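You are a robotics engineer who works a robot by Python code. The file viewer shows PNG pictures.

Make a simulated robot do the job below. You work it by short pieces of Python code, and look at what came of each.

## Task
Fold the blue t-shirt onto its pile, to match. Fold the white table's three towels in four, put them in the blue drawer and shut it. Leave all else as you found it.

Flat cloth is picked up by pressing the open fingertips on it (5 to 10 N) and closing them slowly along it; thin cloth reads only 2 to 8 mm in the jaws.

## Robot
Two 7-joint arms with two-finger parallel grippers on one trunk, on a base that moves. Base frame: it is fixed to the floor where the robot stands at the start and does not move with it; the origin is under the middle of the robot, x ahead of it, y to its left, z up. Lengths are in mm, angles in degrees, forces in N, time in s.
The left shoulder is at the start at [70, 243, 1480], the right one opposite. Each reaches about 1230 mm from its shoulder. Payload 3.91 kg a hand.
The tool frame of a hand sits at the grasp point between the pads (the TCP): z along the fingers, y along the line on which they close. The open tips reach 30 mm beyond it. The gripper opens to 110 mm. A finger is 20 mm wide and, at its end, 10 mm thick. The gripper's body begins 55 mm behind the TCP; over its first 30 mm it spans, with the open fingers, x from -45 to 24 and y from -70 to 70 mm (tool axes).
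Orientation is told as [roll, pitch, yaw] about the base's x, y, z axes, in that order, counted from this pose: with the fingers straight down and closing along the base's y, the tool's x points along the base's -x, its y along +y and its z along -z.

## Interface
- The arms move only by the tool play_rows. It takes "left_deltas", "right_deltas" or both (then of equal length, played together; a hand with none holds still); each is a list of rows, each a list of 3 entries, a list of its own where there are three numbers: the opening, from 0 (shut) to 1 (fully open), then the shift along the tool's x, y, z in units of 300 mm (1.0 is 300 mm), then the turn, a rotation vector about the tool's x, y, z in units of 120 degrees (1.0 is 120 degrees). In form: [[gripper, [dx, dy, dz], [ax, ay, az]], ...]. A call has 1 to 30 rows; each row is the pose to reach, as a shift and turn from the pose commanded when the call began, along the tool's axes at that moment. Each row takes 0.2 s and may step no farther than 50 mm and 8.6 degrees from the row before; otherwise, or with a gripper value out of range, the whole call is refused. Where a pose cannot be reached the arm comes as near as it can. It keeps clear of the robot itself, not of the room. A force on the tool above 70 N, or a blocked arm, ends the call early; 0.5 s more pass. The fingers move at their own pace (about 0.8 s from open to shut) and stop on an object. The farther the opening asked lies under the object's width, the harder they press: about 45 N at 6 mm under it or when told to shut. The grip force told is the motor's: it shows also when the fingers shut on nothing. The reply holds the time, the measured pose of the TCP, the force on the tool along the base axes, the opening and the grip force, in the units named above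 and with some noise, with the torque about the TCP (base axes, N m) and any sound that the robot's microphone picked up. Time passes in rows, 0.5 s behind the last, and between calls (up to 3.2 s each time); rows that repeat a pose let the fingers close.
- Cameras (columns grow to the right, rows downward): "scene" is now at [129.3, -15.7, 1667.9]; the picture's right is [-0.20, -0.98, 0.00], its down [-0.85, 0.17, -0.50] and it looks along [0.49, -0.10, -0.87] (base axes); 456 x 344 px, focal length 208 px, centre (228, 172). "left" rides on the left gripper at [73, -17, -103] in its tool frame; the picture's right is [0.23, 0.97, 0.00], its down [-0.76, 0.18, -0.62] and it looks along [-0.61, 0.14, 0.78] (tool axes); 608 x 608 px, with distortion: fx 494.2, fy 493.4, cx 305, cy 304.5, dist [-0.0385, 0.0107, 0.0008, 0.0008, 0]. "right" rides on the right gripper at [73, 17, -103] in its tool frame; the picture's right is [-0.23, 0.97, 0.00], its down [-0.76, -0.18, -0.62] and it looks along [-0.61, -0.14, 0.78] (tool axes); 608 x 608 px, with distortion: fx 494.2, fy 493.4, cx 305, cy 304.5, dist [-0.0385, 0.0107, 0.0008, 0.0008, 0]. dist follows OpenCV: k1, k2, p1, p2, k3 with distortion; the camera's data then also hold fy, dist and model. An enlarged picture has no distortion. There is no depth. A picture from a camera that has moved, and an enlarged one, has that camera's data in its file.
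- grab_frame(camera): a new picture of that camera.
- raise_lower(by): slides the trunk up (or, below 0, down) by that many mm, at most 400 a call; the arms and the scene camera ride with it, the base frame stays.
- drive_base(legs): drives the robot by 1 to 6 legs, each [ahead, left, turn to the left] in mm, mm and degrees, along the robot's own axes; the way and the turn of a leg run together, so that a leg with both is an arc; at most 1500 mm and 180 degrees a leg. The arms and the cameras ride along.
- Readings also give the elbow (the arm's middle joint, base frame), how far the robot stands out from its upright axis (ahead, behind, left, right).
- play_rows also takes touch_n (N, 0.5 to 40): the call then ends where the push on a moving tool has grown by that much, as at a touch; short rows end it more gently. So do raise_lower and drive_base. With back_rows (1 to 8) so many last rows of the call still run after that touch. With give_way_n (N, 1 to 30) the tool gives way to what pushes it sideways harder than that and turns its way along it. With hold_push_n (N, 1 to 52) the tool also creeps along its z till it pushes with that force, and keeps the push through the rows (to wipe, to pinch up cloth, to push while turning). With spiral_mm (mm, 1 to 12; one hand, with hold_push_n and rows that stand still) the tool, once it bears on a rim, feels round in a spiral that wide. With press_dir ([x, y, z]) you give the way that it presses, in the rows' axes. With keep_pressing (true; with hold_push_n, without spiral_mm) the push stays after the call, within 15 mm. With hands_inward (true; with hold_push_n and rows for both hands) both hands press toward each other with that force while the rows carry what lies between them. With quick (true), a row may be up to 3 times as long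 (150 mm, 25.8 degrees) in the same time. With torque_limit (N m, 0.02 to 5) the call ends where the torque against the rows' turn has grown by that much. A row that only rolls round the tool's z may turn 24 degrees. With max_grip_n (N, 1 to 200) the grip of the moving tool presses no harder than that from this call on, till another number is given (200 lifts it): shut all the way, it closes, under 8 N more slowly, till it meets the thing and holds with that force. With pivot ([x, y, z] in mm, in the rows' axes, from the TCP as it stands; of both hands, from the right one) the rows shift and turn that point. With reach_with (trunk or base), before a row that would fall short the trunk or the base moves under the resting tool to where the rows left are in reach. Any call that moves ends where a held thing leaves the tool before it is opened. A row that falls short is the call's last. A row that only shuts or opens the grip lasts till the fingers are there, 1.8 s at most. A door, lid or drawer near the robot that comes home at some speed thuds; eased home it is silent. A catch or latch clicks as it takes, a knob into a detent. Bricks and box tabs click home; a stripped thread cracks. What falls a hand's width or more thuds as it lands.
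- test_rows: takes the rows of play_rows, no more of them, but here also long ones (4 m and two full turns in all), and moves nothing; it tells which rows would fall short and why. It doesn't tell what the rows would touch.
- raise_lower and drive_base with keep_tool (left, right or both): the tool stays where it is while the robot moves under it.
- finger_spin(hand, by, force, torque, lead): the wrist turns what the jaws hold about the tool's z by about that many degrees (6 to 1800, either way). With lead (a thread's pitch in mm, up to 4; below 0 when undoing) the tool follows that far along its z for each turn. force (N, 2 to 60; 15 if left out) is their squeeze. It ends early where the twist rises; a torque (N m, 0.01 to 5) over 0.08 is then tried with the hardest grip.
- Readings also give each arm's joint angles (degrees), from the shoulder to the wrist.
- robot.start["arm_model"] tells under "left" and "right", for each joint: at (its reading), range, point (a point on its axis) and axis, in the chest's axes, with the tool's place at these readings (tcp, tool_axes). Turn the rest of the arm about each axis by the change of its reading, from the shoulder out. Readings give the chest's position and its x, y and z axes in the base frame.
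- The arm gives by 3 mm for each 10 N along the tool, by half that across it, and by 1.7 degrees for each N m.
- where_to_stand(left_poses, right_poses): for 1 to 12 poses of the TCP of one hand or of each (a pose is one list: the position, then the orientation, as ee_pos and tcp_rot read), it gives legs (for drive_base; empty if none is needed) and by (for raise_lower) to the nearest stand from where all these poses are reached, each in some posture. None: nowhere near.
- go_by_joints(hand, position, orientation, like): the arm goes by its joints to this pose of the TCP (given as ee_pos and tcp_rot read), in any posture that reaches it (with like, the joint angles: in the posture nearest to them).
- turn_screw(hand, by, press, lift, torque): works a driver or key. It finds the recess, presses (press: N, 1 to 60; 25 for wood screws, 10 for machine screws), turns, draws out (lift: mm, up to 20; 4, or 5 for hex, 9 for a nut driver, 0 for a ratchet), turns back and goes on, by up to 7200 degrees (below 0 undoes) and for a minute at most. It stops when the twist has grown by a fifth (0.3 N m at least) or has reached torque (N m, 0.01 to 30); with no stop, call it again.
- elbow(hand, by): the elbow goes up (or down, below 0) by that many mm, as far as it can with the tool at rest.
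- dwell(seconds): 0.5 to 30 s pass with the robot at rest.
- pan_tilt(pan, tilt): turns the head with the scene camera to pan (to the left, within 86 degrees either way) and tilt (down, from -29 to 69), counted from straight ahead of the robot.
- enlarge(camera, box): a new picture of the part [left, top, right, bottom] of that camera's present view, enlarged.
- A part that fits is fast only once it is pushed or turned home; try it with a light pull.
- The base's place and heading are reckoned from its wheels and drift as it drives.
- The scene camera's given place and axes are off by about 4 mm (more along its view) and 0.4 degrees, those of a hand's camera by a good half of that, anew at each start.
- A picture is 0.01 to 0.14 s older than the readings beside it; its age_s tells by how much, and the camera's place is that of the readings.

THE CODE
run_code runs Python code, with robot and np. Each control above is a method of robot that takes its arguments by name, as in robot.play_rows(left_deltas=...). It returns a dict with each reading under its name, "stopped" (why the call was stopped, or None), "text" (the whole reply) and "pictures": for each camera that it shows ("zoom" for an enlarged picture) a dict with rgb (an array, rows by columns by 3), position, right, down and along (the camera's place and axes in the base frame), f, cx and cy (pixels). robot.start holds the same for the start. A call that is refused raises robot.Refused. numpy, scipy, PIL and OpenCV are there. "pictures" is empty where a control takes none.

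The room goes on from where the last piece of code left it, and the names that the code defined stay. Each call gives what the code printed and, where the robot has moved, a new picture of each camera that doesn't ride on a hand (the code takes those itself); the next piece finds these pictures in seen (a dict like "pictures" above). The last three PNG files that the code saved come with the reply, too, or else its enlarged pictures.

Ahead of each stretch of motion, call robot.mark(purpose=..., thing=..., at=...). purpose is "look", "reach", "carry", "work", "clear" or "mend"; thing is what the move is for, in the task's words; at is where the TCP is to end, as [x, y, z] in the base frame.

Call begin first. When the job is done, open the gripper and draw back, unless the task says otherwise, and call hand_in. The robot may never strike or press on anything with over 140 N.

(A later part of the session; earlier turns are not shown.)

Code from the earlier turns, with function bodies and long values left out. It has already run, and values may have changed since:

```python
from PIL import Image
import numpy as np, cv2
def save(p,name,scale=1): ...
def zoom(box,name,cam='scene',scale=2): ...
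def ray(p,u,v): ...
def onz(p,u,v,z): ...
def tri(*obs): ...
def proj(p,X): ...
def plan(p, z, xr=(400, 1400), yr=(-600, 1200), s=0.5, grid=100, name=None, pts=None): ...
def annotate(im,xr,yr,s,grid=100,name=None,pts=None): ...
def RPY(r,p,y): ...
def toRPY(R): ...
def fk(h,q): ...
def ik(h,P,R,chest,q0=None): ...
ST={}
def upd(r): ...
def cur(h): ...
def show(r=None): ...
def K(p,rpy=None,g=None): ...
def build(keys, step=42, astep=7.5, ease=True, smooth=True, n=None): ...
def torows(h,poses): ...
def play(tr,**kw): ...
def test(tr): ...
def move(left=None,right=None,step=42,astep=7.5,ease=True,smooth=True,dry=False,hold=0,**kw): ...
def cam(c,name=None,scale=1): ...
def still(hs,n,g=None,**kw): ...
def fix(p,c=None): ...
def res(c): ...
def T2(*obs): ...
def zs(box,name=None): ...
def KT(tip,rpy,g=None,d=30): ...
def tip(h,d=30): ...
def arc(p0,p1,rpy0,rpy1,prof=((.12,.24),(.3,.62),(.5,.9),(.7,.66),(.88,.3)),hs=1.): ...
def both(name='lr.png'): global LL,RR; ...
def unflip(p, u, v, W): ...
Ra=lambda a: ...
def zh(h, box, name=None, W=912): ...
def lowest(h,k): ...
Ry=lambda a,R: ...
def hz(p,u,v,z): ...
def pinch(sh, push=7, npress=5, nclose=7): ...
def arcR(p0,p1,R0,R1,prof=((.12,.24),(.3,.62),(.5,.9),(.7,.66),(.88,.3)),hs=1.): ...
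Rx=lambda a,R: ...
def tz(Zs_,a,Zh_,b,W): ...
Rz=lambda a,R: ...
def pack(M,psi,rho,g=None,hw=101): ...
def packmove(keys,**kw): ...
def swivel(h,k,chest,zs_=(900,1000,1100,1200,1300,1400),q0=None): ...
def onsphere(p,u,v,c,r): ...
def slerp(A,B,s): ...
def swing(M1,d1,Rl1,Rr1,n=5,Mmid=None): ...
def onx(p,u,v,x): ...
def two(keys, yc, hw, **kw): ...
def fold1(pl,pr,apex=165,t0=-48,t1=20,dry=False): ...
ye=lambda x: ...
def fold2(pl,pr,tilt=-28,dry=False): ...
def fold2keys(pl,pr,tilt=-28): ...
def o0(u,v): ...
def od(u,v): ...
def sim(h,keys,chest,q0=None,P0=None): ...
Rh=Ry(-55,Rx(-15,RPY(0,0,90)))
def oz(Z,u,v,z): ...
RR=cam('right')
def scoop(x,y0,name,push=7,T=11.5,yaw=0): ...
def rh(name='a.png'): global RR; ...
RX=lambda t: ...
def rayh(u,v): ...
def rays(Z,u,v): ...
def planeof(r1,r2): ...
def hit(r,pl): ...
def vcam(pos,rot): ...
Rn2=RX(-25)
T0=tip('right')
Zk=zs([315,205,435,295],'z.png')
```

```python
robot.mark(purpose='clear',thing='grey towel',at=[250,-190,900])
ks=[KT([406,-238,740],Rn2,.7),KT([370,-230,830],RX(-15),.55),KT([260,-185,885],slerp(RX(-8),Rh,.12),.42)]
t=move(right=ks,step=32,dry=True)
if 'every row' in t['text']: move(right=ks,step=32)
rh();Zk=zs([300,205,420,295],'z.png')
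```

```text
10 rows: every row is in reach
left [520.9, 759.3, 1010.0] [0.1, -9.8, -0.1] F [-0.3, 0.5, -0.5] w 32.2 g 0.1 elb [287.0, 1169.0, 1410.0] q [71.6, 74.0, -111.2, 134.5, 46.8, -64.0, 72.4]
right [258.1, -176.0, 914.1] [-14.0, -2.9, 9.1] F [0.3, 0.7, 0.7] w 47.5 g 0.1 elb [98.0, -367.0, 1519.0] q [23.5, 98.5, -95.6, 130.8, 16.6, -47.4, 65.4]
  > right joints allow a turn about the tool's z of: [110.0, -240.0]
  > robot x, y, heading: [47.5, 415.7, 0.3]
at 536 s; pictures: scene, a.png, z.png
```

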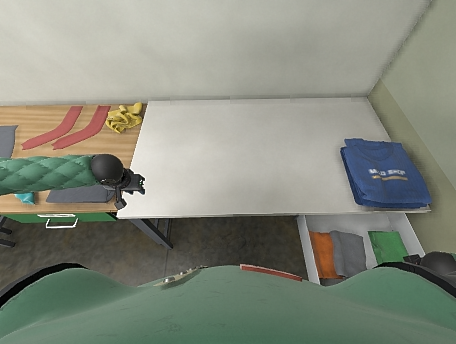

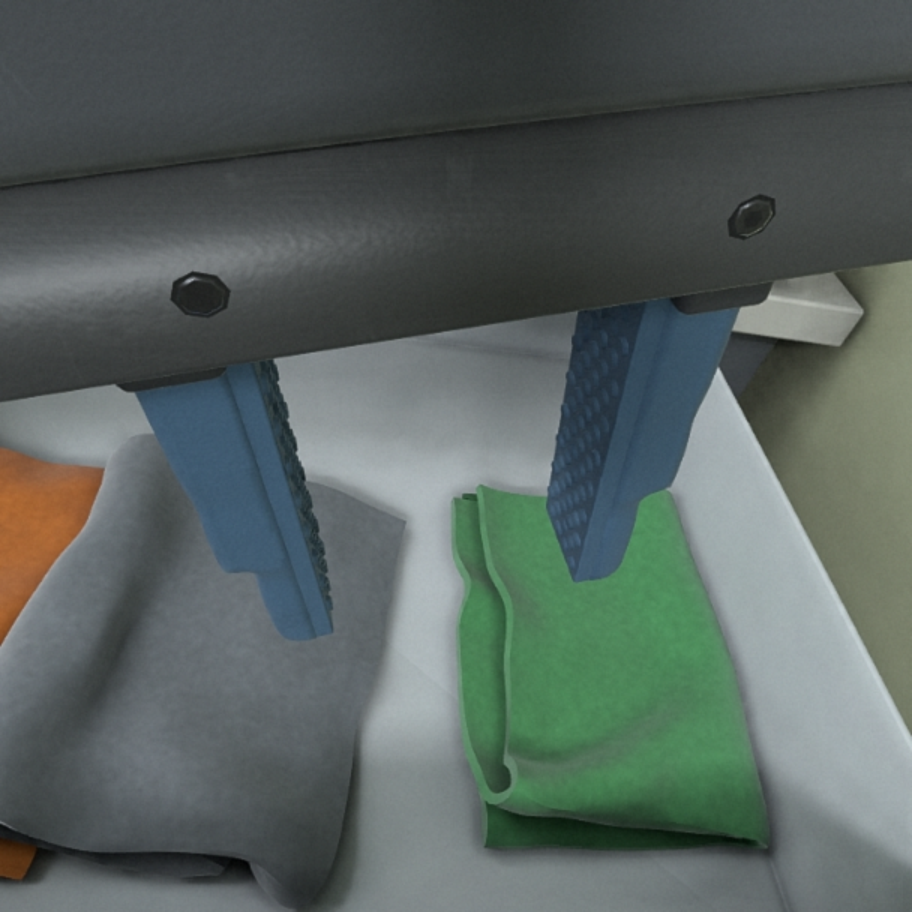

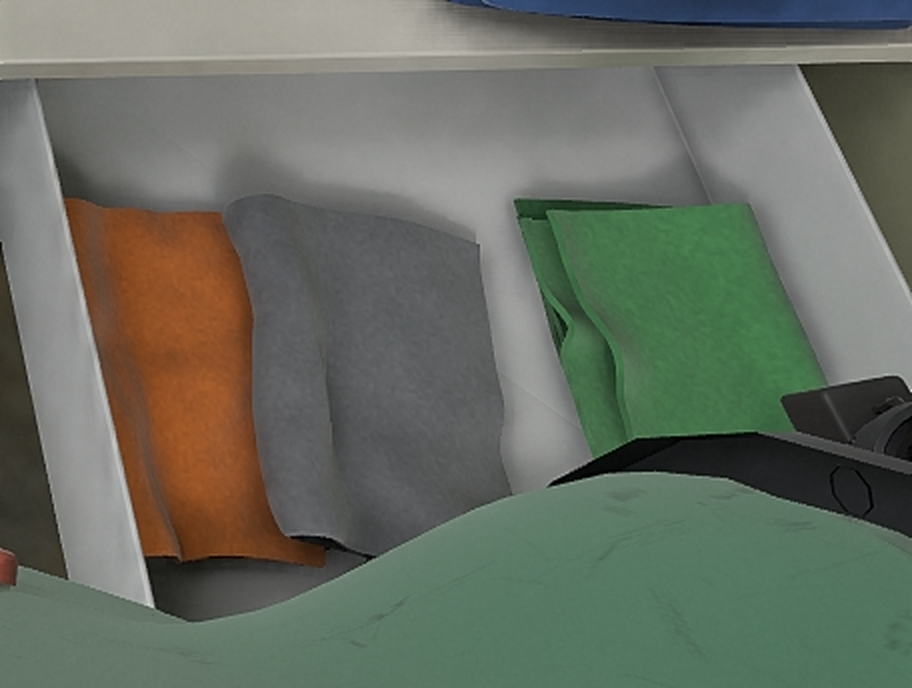

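```python
Zh1=zh('right',[0,420,260,608],'a.png')
print('lower near corner',hz(RR,224/1.5,866/1.5,684),'upper near corner',hz(RR,312/1.5,905/1.5,684),'upper far',hz(RR,405/1.5,520/1.5,683),'orange near corner',hz(RR,25/1.5,878/1.5,683))
print('green',[hz(RR,u/1.5,v/1.5,z) for u,v,z in((487,846,680),(767,848,684),(497,800,705),(455,498,688),(480,486,692),(668,490,700))])
g=Zh1['rgb'][::-1,::-1].astype(float)/255
Image.fromarray(np.clip(g**0.55*290,0,255).astype(np.uint8)).resize((1216,int(1216*g.shape[0]/g.shape[1])),Image.LANCZOS).save('a.png')
```

```text
lower near corner [ 259.5 -138.8  684. ] upper near corner [ 245.2 -172.7  684. ] upper far [ 437.6 -216.9  683. ] orange near corner [256.8 -69.3 683. ]
green [array([ 265.9, -245.3,  680. ]), array([ 260. , -376.7,  684. ]), array([ 276.3, -244.1,  705. ]), array([ 452.9, -246.3,  688. ]), array([ 460.5, -261.3,  692. ]), array([ 463.7, -381.9,  700. ])]
at 536 s; pictures: a.png
```

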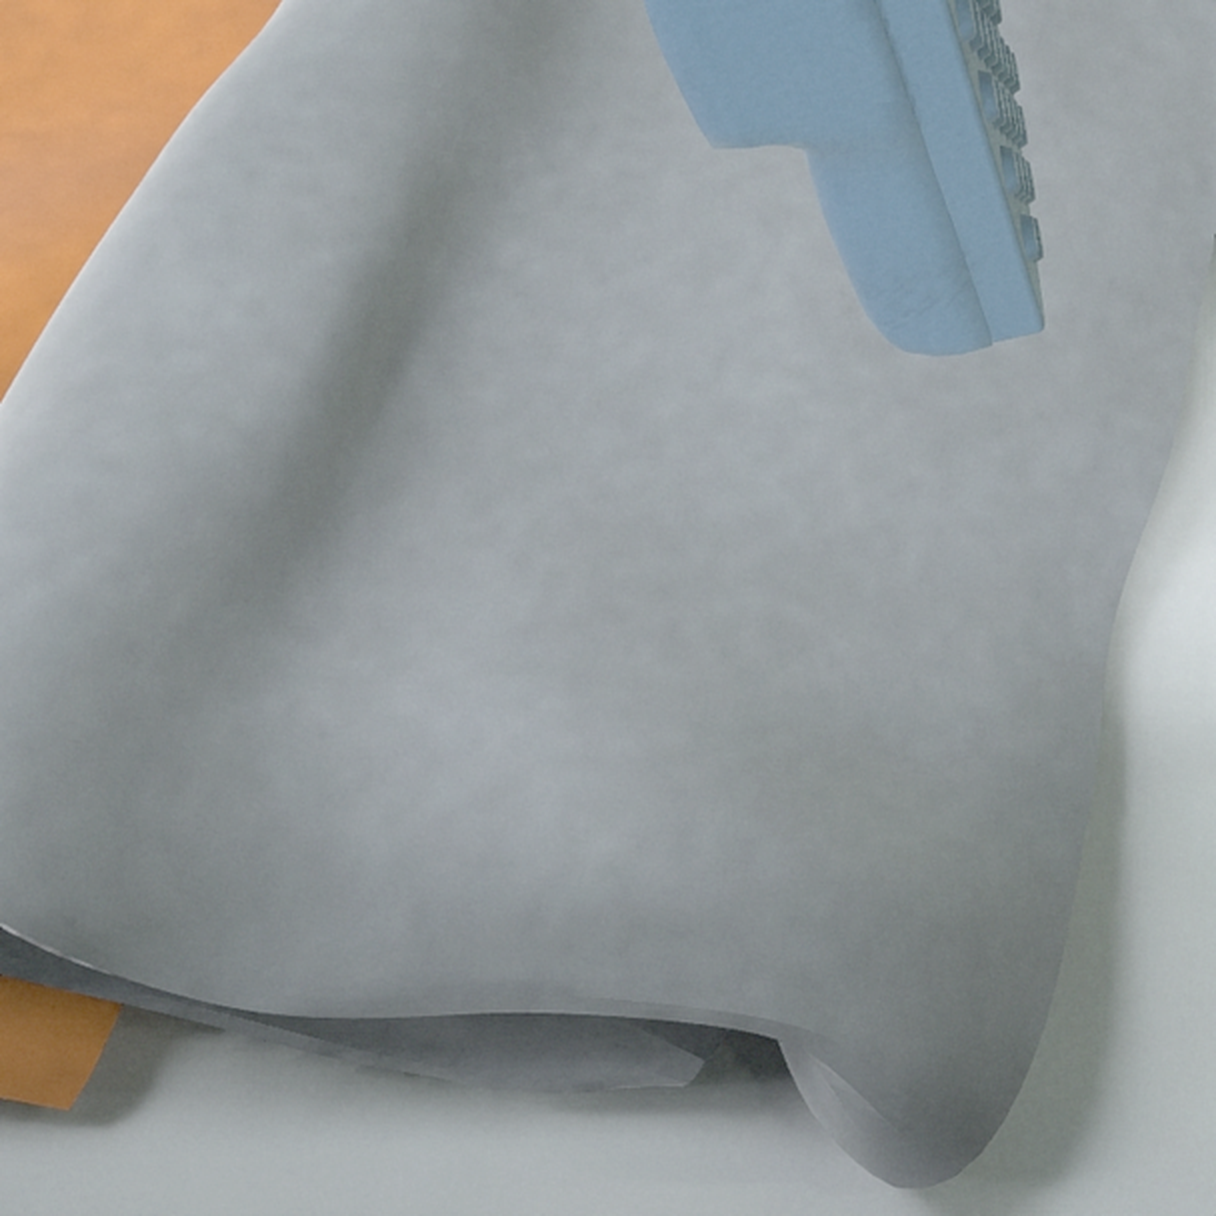

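```python
robot.mark(purpose='look',thing='orange towel',at=[235,-20,880])
ks=[KT([235,-15,850],RPY(0,-3,0),.42)]
t=move(right=ks,step=32,dry=True)
if 'every row' in t['text']: move(right=ks,step=32)
rh('b.png')
g=RR['rgb'][::-1,::-1].astype(float)/255
Image.fromarray(np.clip(g**0.7*280,0,255).astype(np.uint8)).resize((1216,1216),Image.LANCZOS).save('b.png')
```

```text
7 rows: every row is in reach
left [520.9, 759.5, 1009.9] [0.0, -9.8, -0.1] F [-0.1, 0.3, -0.4] w 32.2 g 0.0 elb [287.0, 1169.0, 1410.0] q [71.6, 74.0, -111.2, 134.5, 46.7, -64.0, 72.5]
right [233.5, -14.5, 880.3] [0.1, -2.8, -0.1] F [0.2, 0.1, 0.5] w 47.5 g 0.1 elb [137.0, -365.0, 1420.0] q [20.1, 87.2, -96.3, 135.8, 14.2, -49.4, 81.1]
  > right joints allow a turn about the tool's z of: [90.0, -250.0]
  > robot x, y, heading: [47.5, 415.7, 0.3]
at 538 s; pictures: scene, b.png
```

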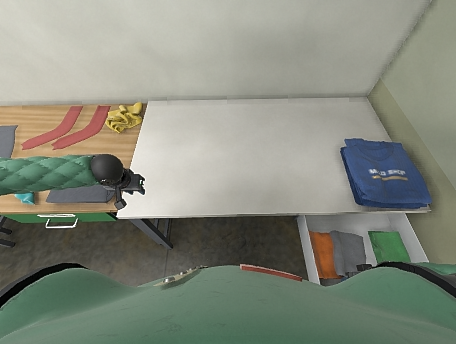

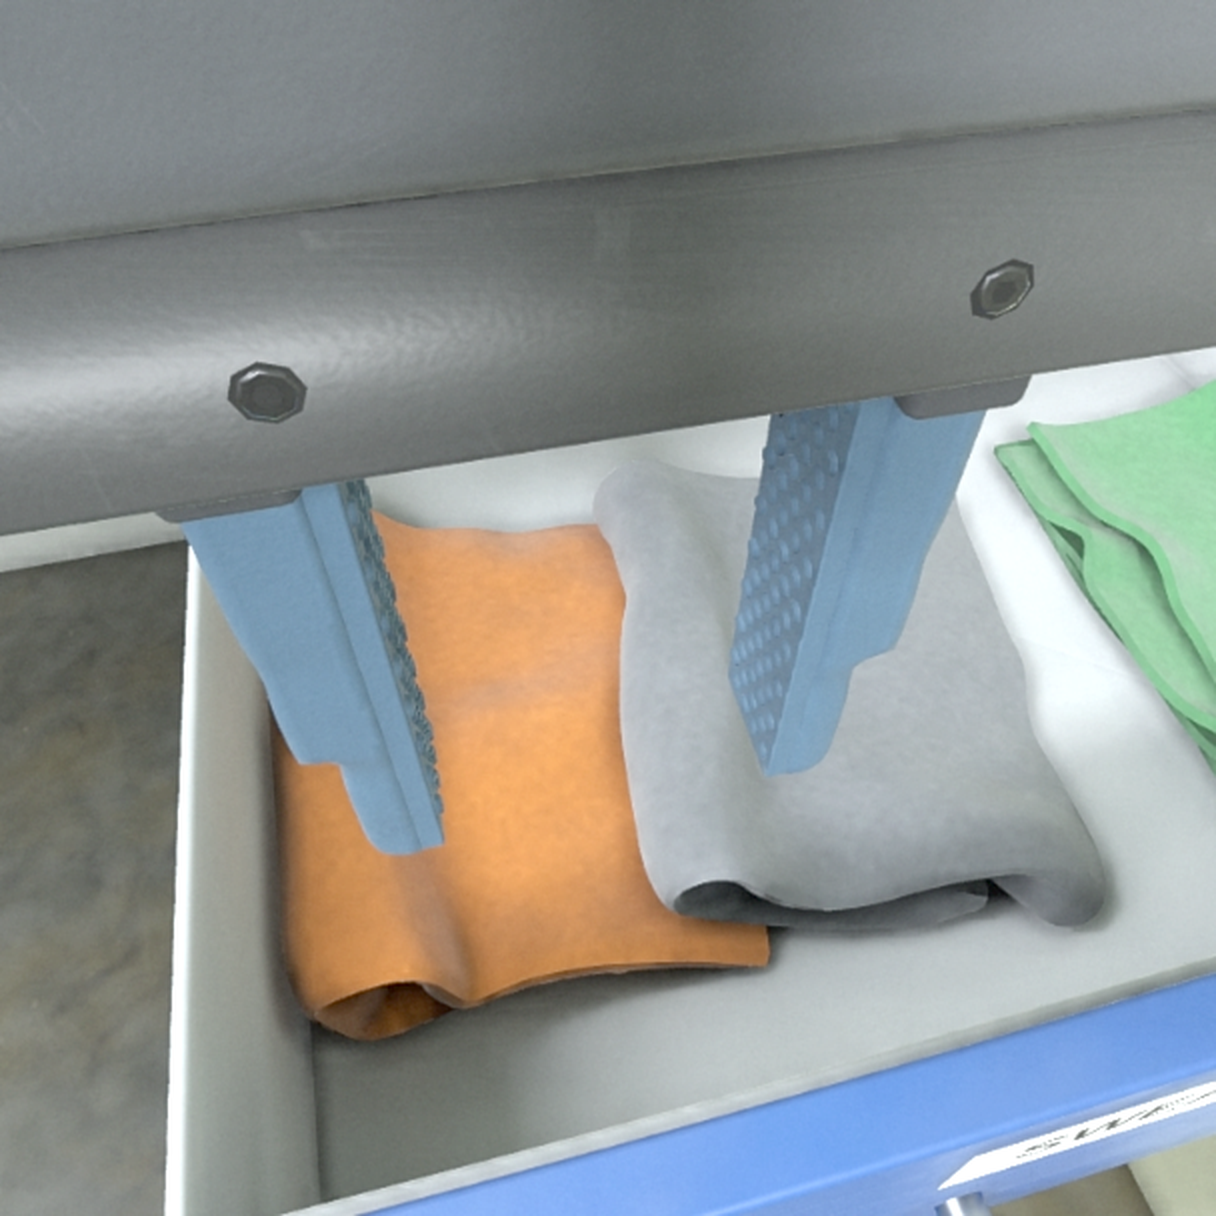

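```python
def bright(Z,name,W=1216,gam=.6):
    g=Z['rgb'][::-1,::-1].astype(float)/255
    Image.fromarray(np.clip(g**gam*290,0,255).astype(np.uint8)).resize((W,int(W*g.shape[0]/g.shape[1])),Image.LANCZOS).save(name)
Zo1=zh('right',[130,420,400,560]);bright(Zo1,'a.png')
Zg1=zh('right',[310,380,570,510]);bright(Zg1,'b.png')
RL1=RR
for n,uv,z in(('o upper near',(768,962),685),('o lower?',(625,972),683),('o roll',(312,1018),700),('o roll top',(400,982),722),('g lower',(988,900),685),('g upper',(1100,900),686),('g roll',(675,905),700),('g rolltop',(720,882),722)):
    print(n,hz(RR,uv[0]/2,uv[1]/2,z))
print(tri((Zk,290/2,537/2),unflip(RR,680,893,1216)),tri((Zk,310/2,536/2),unflip(RR,725,881,1216)))
```

```text
o upper near [255.9 -67.9 685. ]
o lower? [263.9 -25.4 683. ]
o roll [265.1  63.9 700. ]
o roll top [260.6  36.1 722. ]
g lower [ 258.  -141.7  685. ]
g upper [ 249.  -175.4  686. ]
g roll [273.7 -43.1 700. ]
g rolltop [268.  -53.5 722. ]
(array([273.2, -43.5, 707.4]), [1.0, 1.0]) (array([274.6, -57.3, 703.8]), [2.0, 2.0])
at 538 s; pictures: a.png, b.png
```

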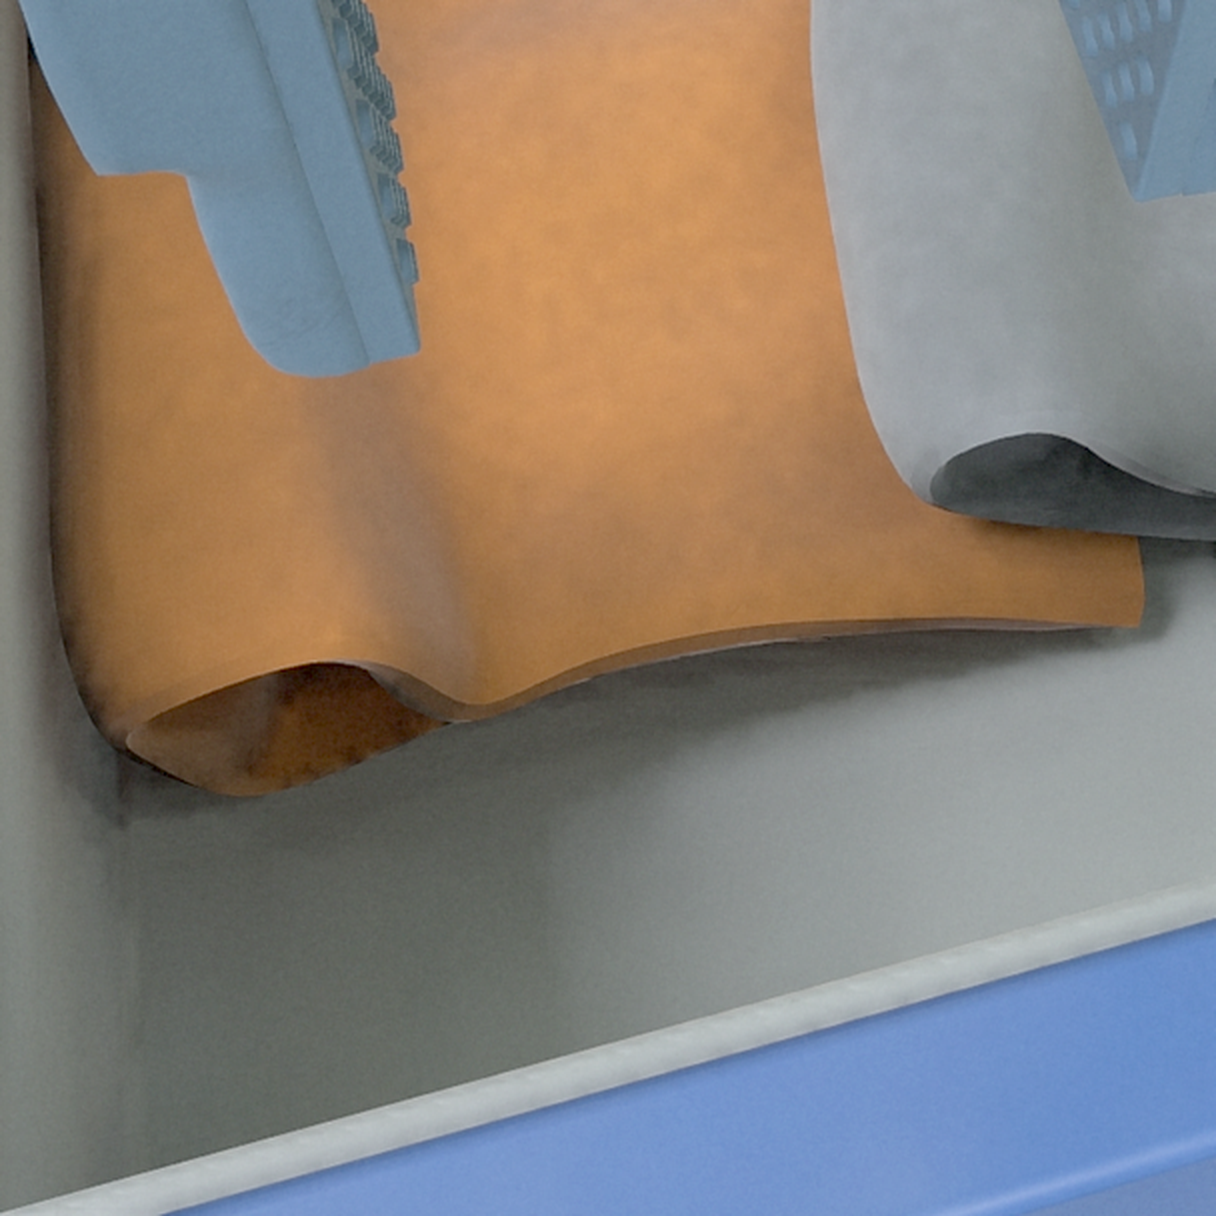

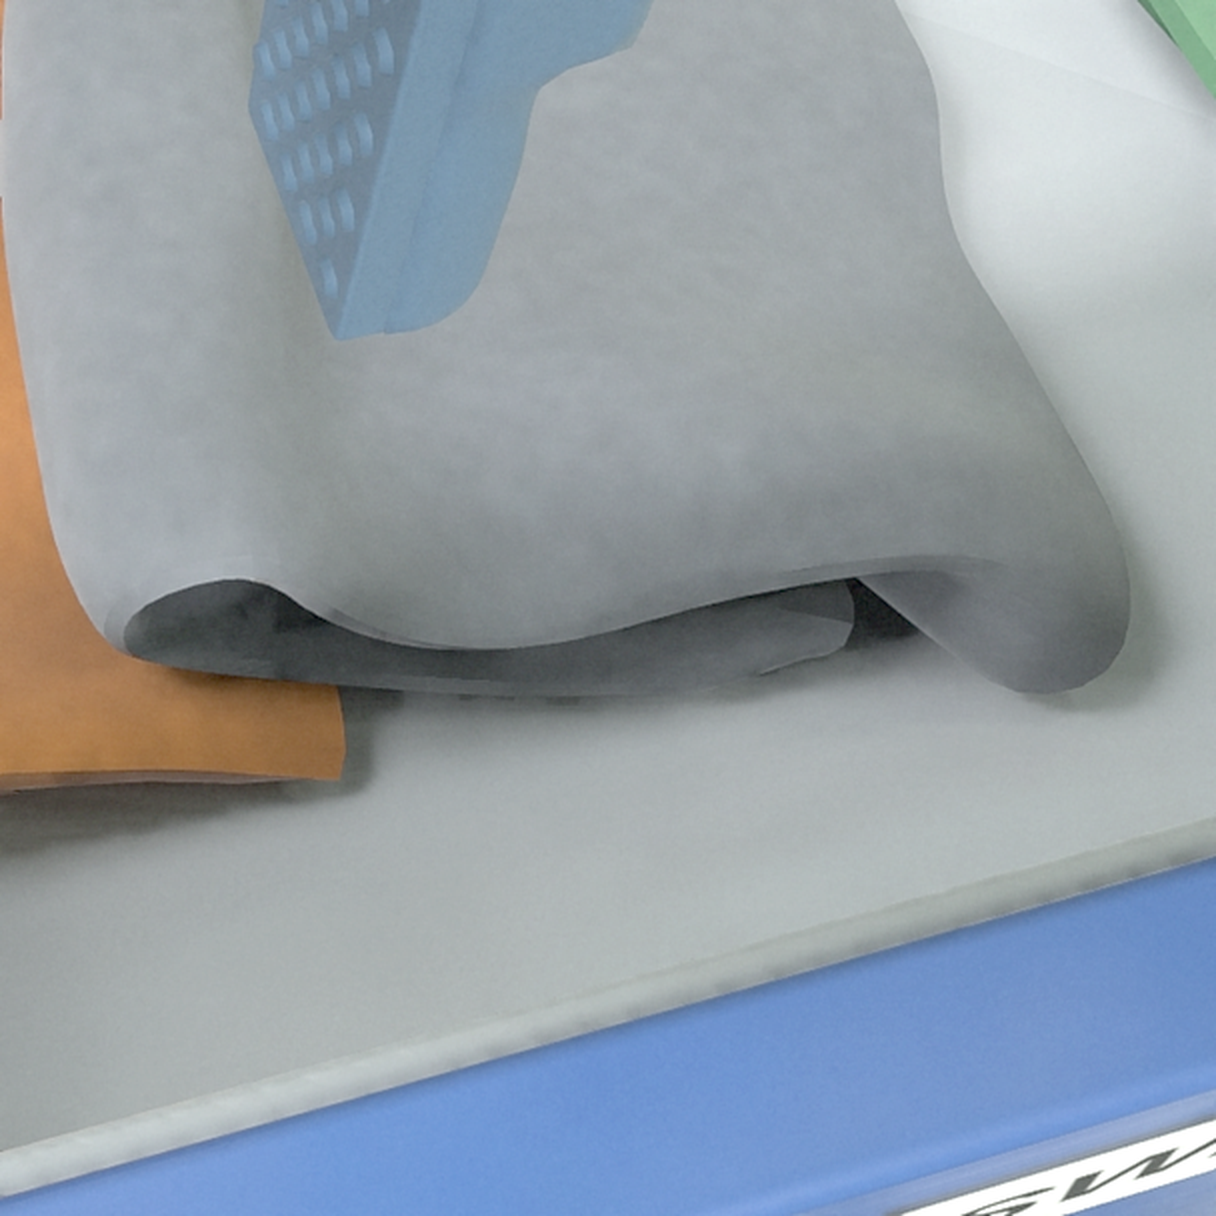

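```python
robot.mark(purpose='mend',thing='grey towel',at=[360,-75,775])
ks=[KT([320,-55,830],RX(0),.55),KT([360,-75,745],RX(0),.6)]
t=move(right=ks,step=30,dry=True)
if 'every row' in t['text']: move(right=ks,step=30)
rh()
P,R=cur('right');P=np.array(ST['right_ee_pos']);R=RPY(*ST['right_tcp_rot'])
def toolpt(u,v,x=10):
    o,d=rayh(u,v);o=R.T@(o-P);d=R.T@d
    return (o+d*(x-o[0])/d[0]).round(1)
```

```text
8 rows: every row is in reach
left [520.7, 759.5, 1010.0] [0.0, -9.8, -0.1] F [-0.1, 0.1, -0.1] w 32.2 g 0.1 elb [286.0, 1169.0, 1410.0] q [71.6, 74.1, -111.2, 134.6, 46.6, -64.0, 72.5]
right [360.5, -76.0, 774.1] [0.3, 0.2, -0.1] F [0.3, -0.1, 0.5] w 66.6 g 0.1 elb [185.0, -348.0, 1350.0] q [27.9, 78.3, -93.4, 115.4, 37.5, -43.0, 61.7]
  > right joints allow a turn about the tool's z of: [110.0, -250.0]
  > robot x, y, heading: [47.5, 415.7, 0.3]
at 540 s; pictures: scene, a.png
```

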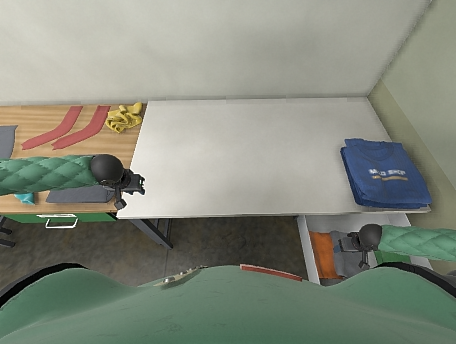

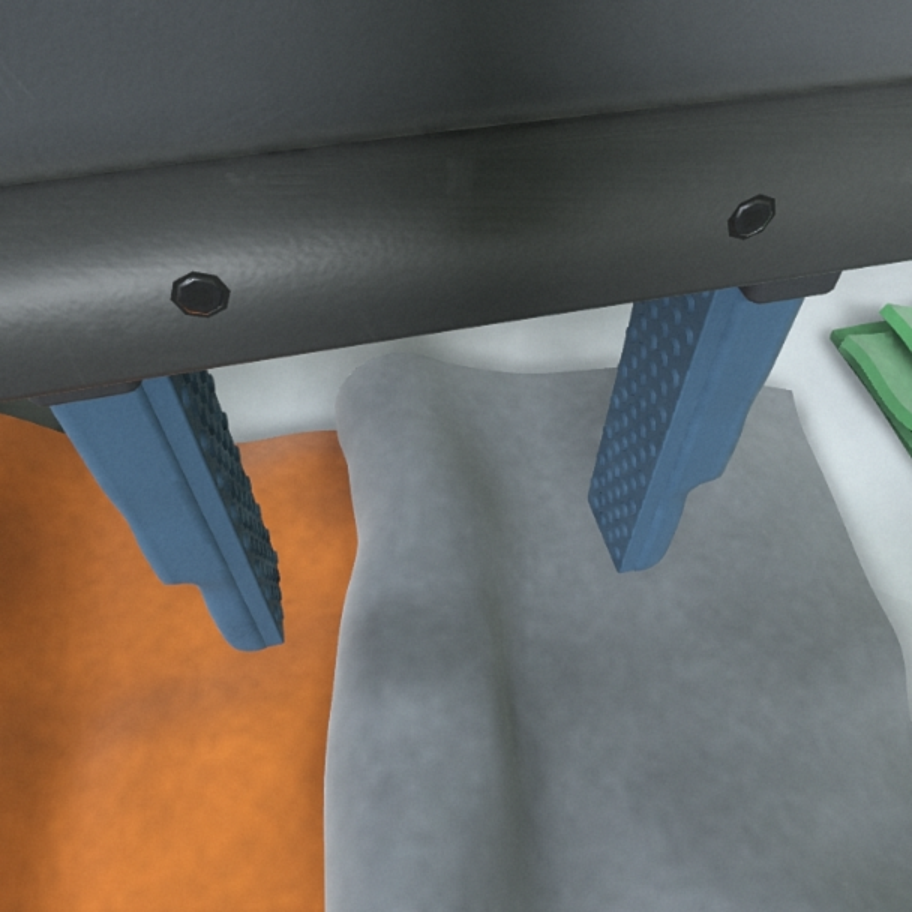

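```python
print('roll edge',[hz(RR,u/1.5,v/1.5,698) for u,v in((357,545),(335,670),(324,800))])
print('kink',[hz(RR,u/1.5,v/1.5,694) for u,v in((497,560),(515,720),(535,860))])
print('open edge',[hz(RR,u/1.5,v/1.5,684) for u,v in((792,390),(850,540),(903,660))])
print('finger',[toolpt(u,v) for u,v in((283,643),(235,648),(202,586),(163,582),(125,510),(52,407),(35,403))])
print('finger r',[toolpt(u,v) for u,v in((620,572),(655,567),(688,490),(720,477),(750,410),(803,298),(838,280))])
print('roll far top',tri(unflip(RR,395,353,912),unflip(RL1,635,462,1216)))
```

```text
roll edge [array([399.7, -57.1, 698. ]), array([364.6, -46.1, 698. ]), array([334.5, -39.5, 698. ])]
kink [array([388.1, -94.8, 694. ]), array([343.4, -87.2, 694. ]), array([312.4, -83. , 694. ])]
open edge [array([ 436.3, -218.2,  684. ]), array([ 375., -204.,  684.]), array([ 336.8, -197.2,  684. ])]
finger [array([10. , 34.8, 26.2]), array([10. , 43.2, 24.3]), array([10., 43.,  1.]), array([10. , 48. , -2.3]), array([ 10. ,  47.2, -21.6]), array([ 10. ,  48.2, -42.2]), array([ 10. ,  49.6, -43.2])]
finger r [array([ 10. , -31.5,  26.3]), array([ 10. , -39.2,  27.4]), array([ 10. , -39.2,   0.9]), array([ 10. , -44.6,  -1.2]), array([ 10. , -44.3, -18.5]), array([ 10. , -44.5, -40.3]), array([ 10. , -48.7, -42.6])]
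roll far top (array([469.3, -80.8, 702. ]), [0.1, 0.1])
at 540 s; pictures: none, as the robot has not moved
```

```python
Rg=RPY(0,0,-8)
move(right=[KT([360,-72,692.5],Rg,.6)],step=16)
P,R=cur('right');sh=R[:,1]*15
rows=[(P+sh*f,R,.6*(1-f)+.08*f) for f in np.arange(1,9)/8]+[(P+sh,R,0)]*2
r=play({'right':rows});show(r)
rh();Zk=zs([300,205,420,295],'z.png')
```

```text
left [521.0, 759.5, 1010.0] [0.0, -9.8, -0.1] F [0.0, 0.1, -0.2] w 32.2 g 0.0 elb [286.0, 1169.0, 1411.0] q [71.6, 74.1, -111.2, 134.6, 46.6, -64.0, 72.5]
right [359.4, -72.5, 723.0] [-0.4, -0.4, -7.8] F [0.5, 0.2, 2.5] w 66.6 g 0.0 elb [195.0, -335.0, 1309.0] q [24.3, 73.7, -92.0, 109.8, 34.0, -41.7, 71.5]
  > right joints allow a turn about the tool's z of: [110.0, -270.0]
  > robot x, y, heading: [47.5, 415.7, 0.3]
left [521.0, 759.7, 1009.7] [0.0, -9.8, -0.1] F [0.0, 0.1, -0.2] w 32.2 g 0.1 elb [287.0, 1169.0, 1410.0] q [71.6, 74.0, -111.2, 134.6, 46.6, -64.0, 72.5]
right [361.8, -56.7, 724.5] [0.1, -0.1, -7.7] F [-0.1, -1.6, 7.2] w 12.1 g 43.2 elb [198.0, -332.0, 1303.0] q [24.3, 72.9, -91.6, 110.5, 34.1, -42.7, 71.8]
  > right joints allow a turn about the tool's z of: [110.0, -270.0]
  > robot x, y, heading: [47.5, 415.7, 0.3]
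at 544 s; pictures: scene, a.png, z.png
```

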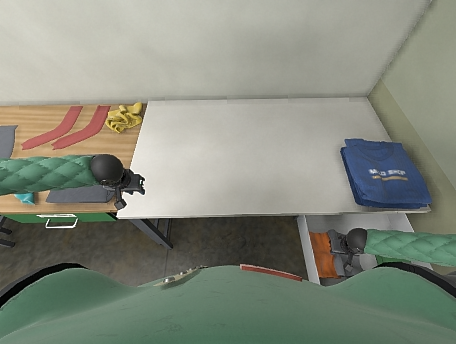

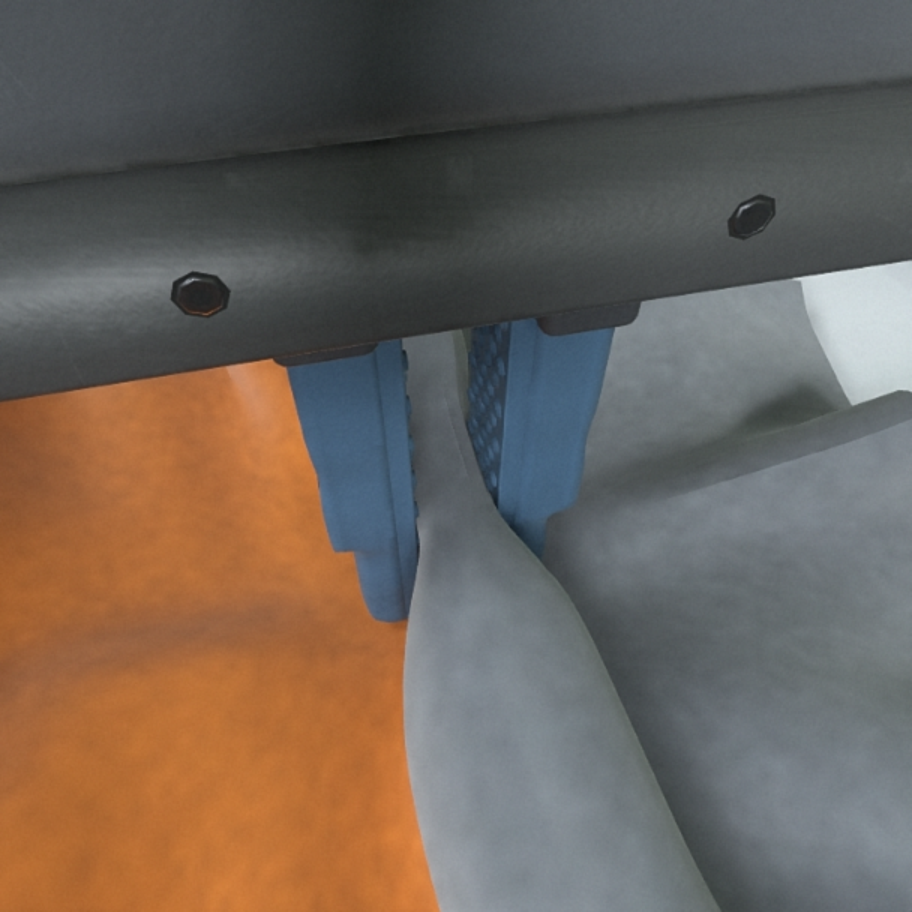

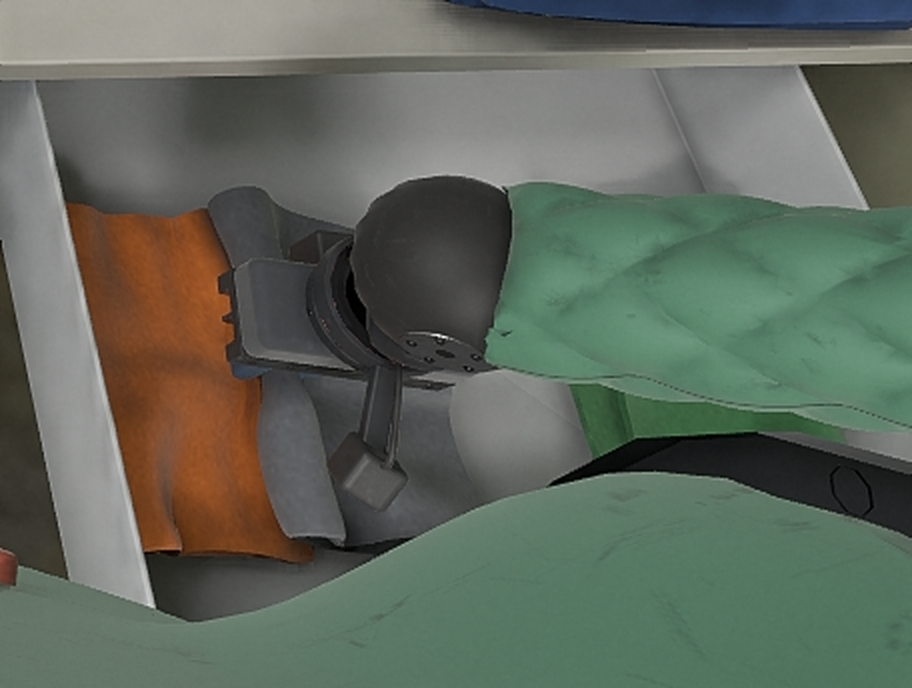

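```python
robot.mark(purpose='mend',thing='grey towel',at=[358,-275,890])
ks=[KT([360,-72,745],Rx(0,Rg)),KT([360,-115,835],Rx(5,RPY(0,0,-5))),KT([358,-200,872],RX(8)),KT([358,-280,858],RX(8))]
t=move(right=ks,step=28,dry=True)
if 'every row' in t['text']: move(right=ks,step=28)
print(ST['stands out'])
rh();Zk=zs([310,195,450,300],'z.png')
```

```text
13 rows: every row is in reach
left [521.1, 758.7, 1010.1] [0.1, -9.8, -0.1] F [0.0, 0.4, -0.3] w 32.2 g 0.0 elb [287.0, 1169.0, 1411.0] q [71.5, 74.0, -111.2, 134.5, 46.7, -63.9, 72.5]
right [356.8, -283.3, 886.9] [7.7, 0.1, -0.1] F [0.4, 0.4, -0.4] w 12.0 g 42.5 elb [103.0, -367.0, 1508.0] q [29.8, 97.2, -89.7, 108.4, 85.7, -29.7, 9.4]
  > right joints allow a turn about the tool's z of: [160.0, -180.0]
  > robot x, y, heading: [47.5, 415.7, 0.3]
[510.0, 270.0, 840.0, 860.0]
at 548 s; pictures: scene, a.png, z.png
```

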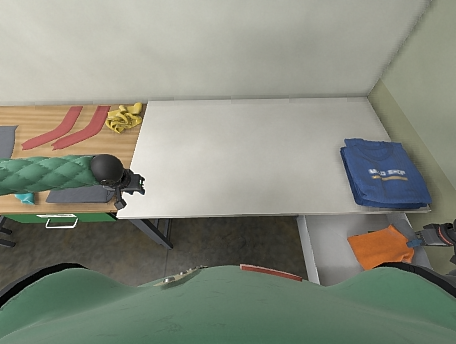

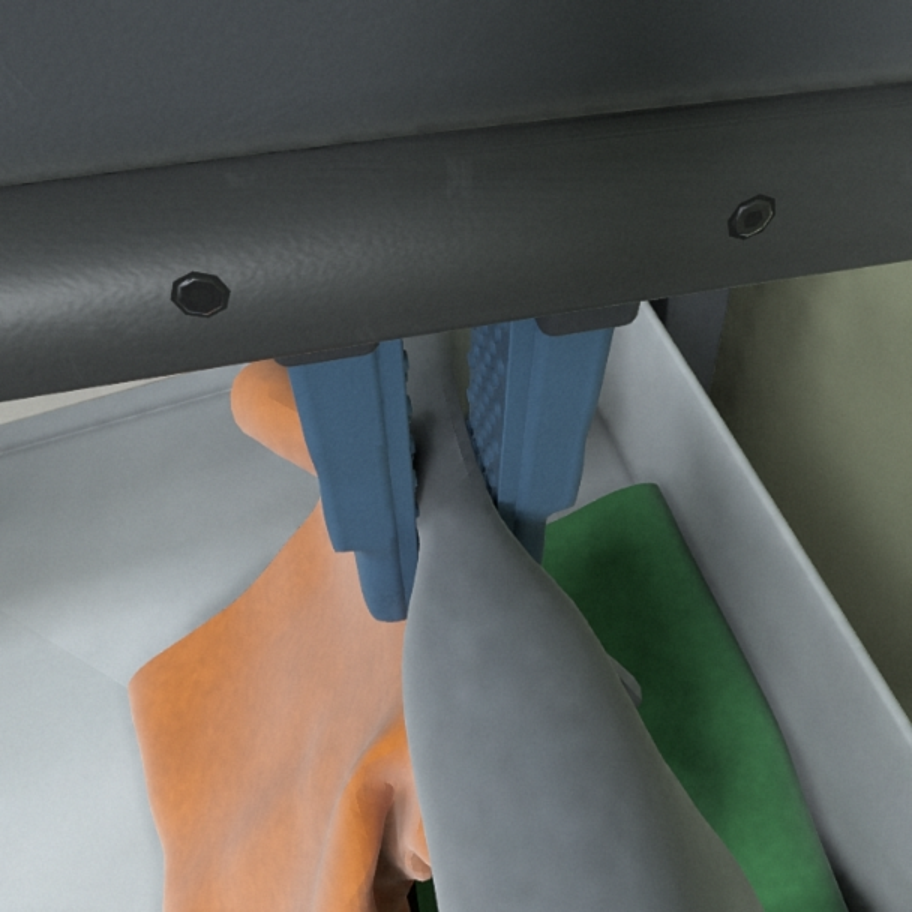

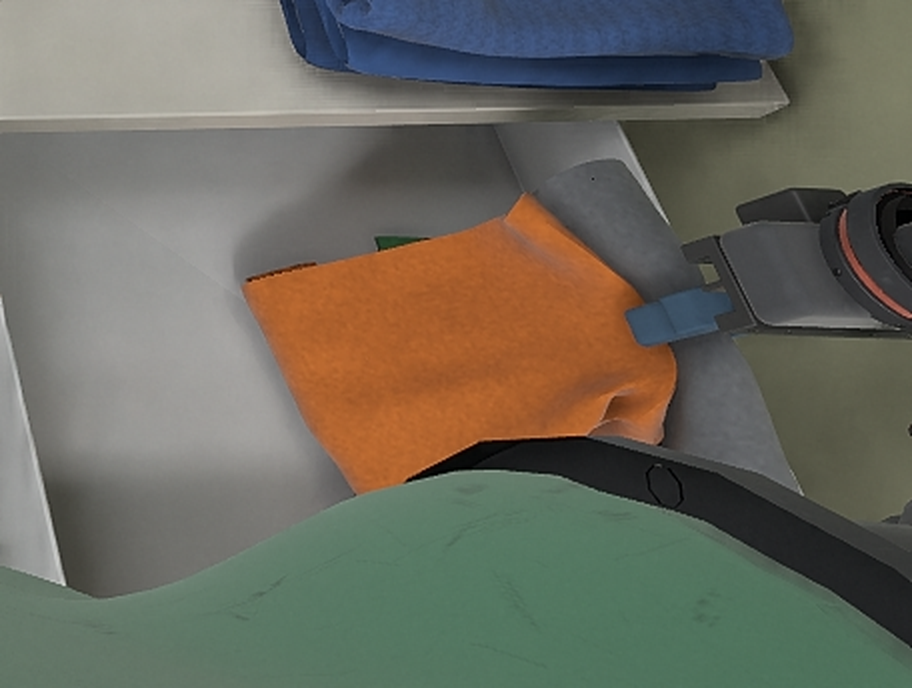

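```python
Zk2=zs([385,222,440,270],'z.png')
bright(zh('right',[150,280,450,608]),'a.png',912,.7)
```

```text
at 548 s; pictures: z.png, a.png
```

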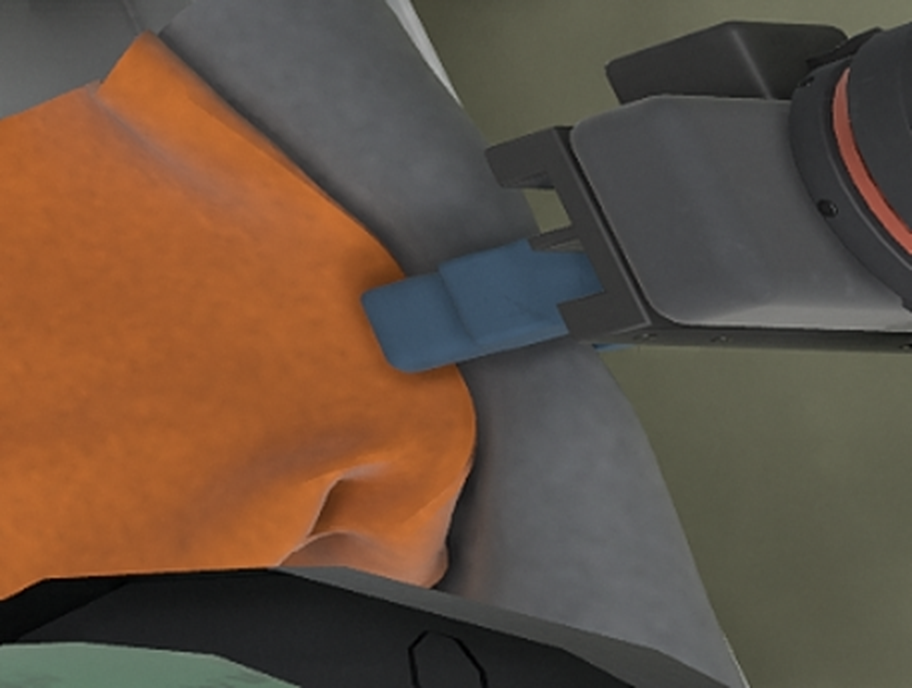

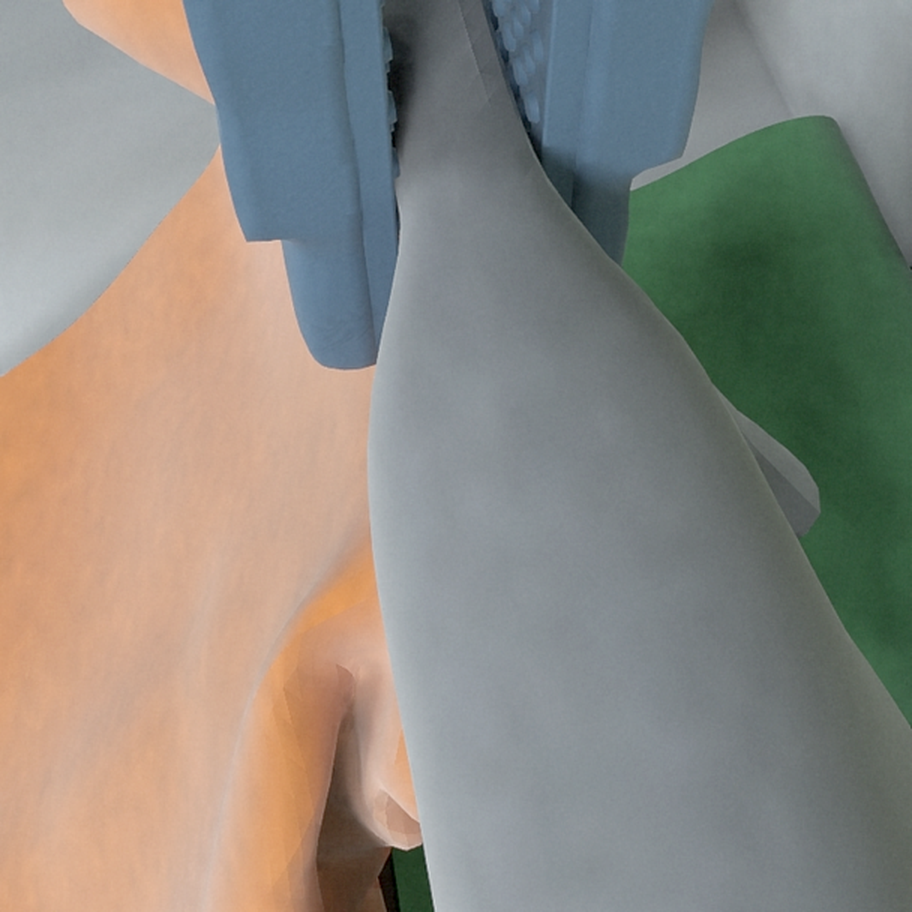

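```python
robot.mark(purpose='mend',thing='orange towel',at=[868,620,1160])
ks=[KT([365,-170,975],RX(10)),KT([415,-30,1070],RX(14)),KT([580,180,1150],RX(15)),KT([868,600,1135],RX(15))]
t=move(right=ks,step=34,dry=True)
if 'every row' in t['text']: move(right=ks,step=34)
print(ST['stands out'])
rh();Zk=zs([110,60,260,175],'z.png');LL=cam('left');Image.fromarray(LL['rgb'][::-1,::-1]).save('l.png')
```

```text
35 rows: every row is in reach
left [521.2, 760.9, 1009.5] [0.0, -9.8, -0.1] F [-0.1, 0.2, -0.6] w 32.2 g 0.1 elb [286.0, 1169.0, 1410.0] q [71.6, 74.1, -111.2, 135.5, 46.1, -64.7, 73.3]
right [866.3, 592.8, 1165.8] [14.9, -0.4, -0.2] F [-0.1, 0.3, -0.7] w 12.0 g 41.9 elb [619.0, 102.0, 1284.0] q [67.4, 11.4, -71.3, 83.0, 71.2, -86.0, 66.1]
  > right joints allow a turn about the tool's z of: [130.0, -240.0]
  > robot x, y, heading: [47.5, 415.7, 0.3]
[870.0, 270.0, 840.0, 400.0]
at 557 s; pictures: scene, a.png, z.png, l.png
```

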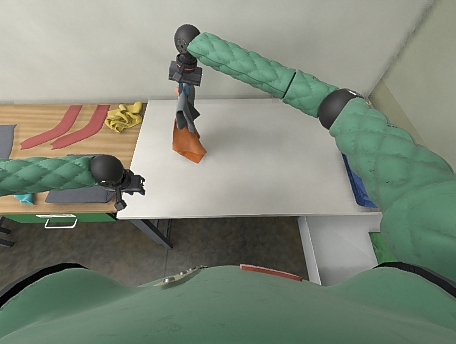

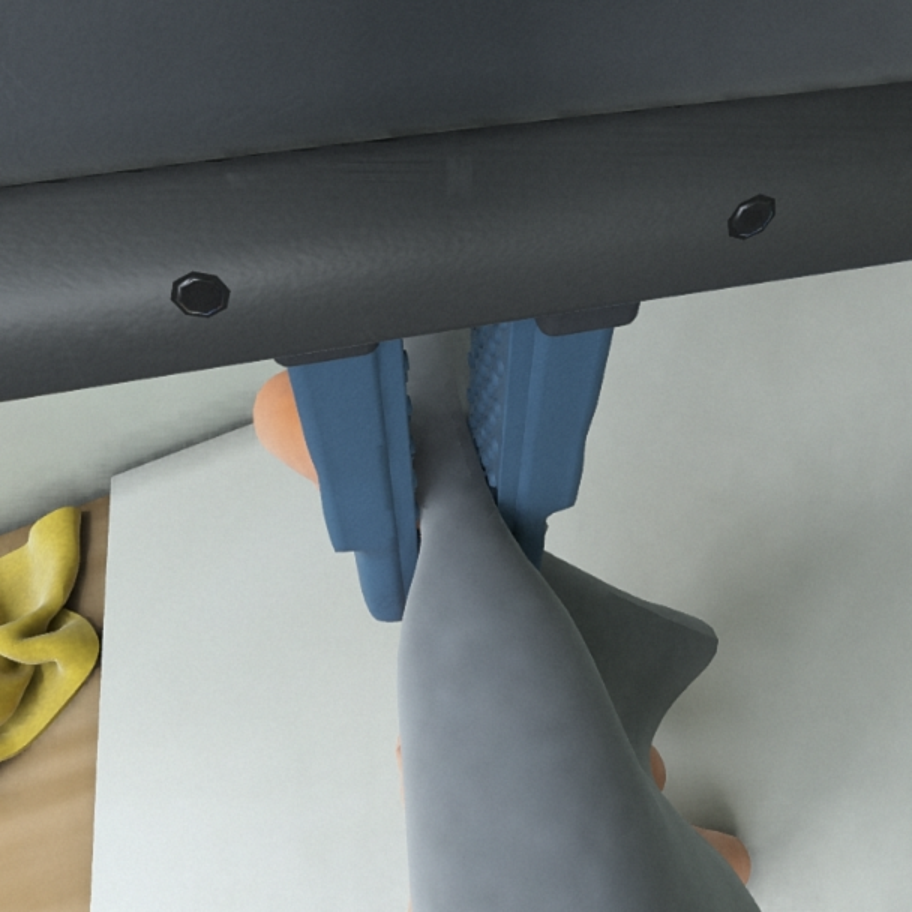

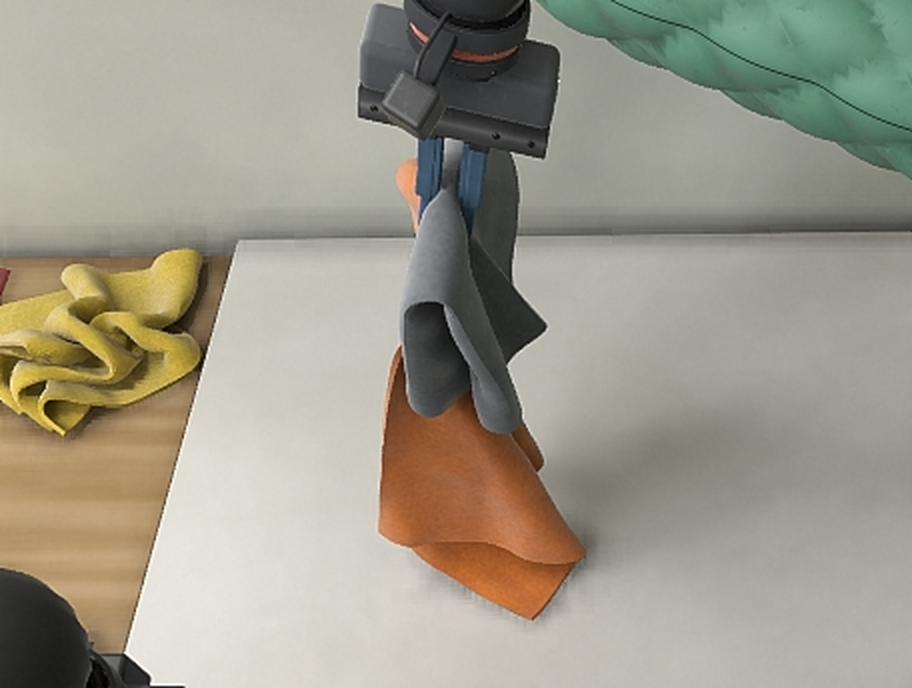

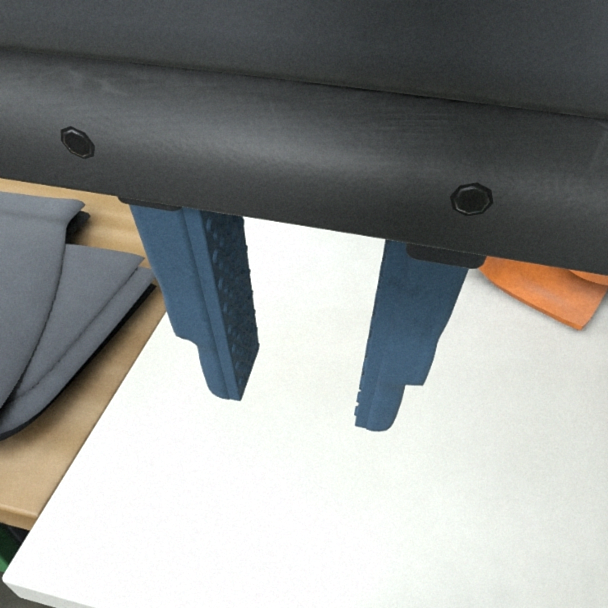

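```python
robot.mark(purpose='mend',thing='grey towel',at=[868,130,875])
ks=[KT([868,490,1030],RX(15)),KT([868,370,940],RX(18)),KT([868,260,895],RX(25)),KT([868,190,860],RX(32)),KT([868,140,848],RX(35))]
t=move(right=ks,step=26,dry=True)
if 'every row' in t['text']: move(right=ks,step=26)
rh();Zk=zs([165,100,315,213],'z.png')
```

```text
23 rows: every row is in reach
left [521.2, 760.7, 1009.5] [0.0, -9.8, -0.1] F [0.0, 0.1, -0.5] w 32.2 g 0.0 elb [284.0, 1170.0, 1411.0] q [71.5, 74.3, -111.2, 135.0, 46.2, -64.0, 72.8]
right [868.9, 123.1, 872.3] [34.9, 0.2, 0.0] F [0.1, 0.6, 0.8] w 12.0 g 42.4 elb [417.0, -164.0, 1180.0] q [42.2, 42.0, -60.2, 72.8, 94.3, -63.2, 12.6]
  > right joints allow a turn about the tool's z of: [160.0, -180.0]
  > robot x, y, heading: [47.5, 415.7, 0.3]
at 563 s; pictures: scene, a.png, z.png
```

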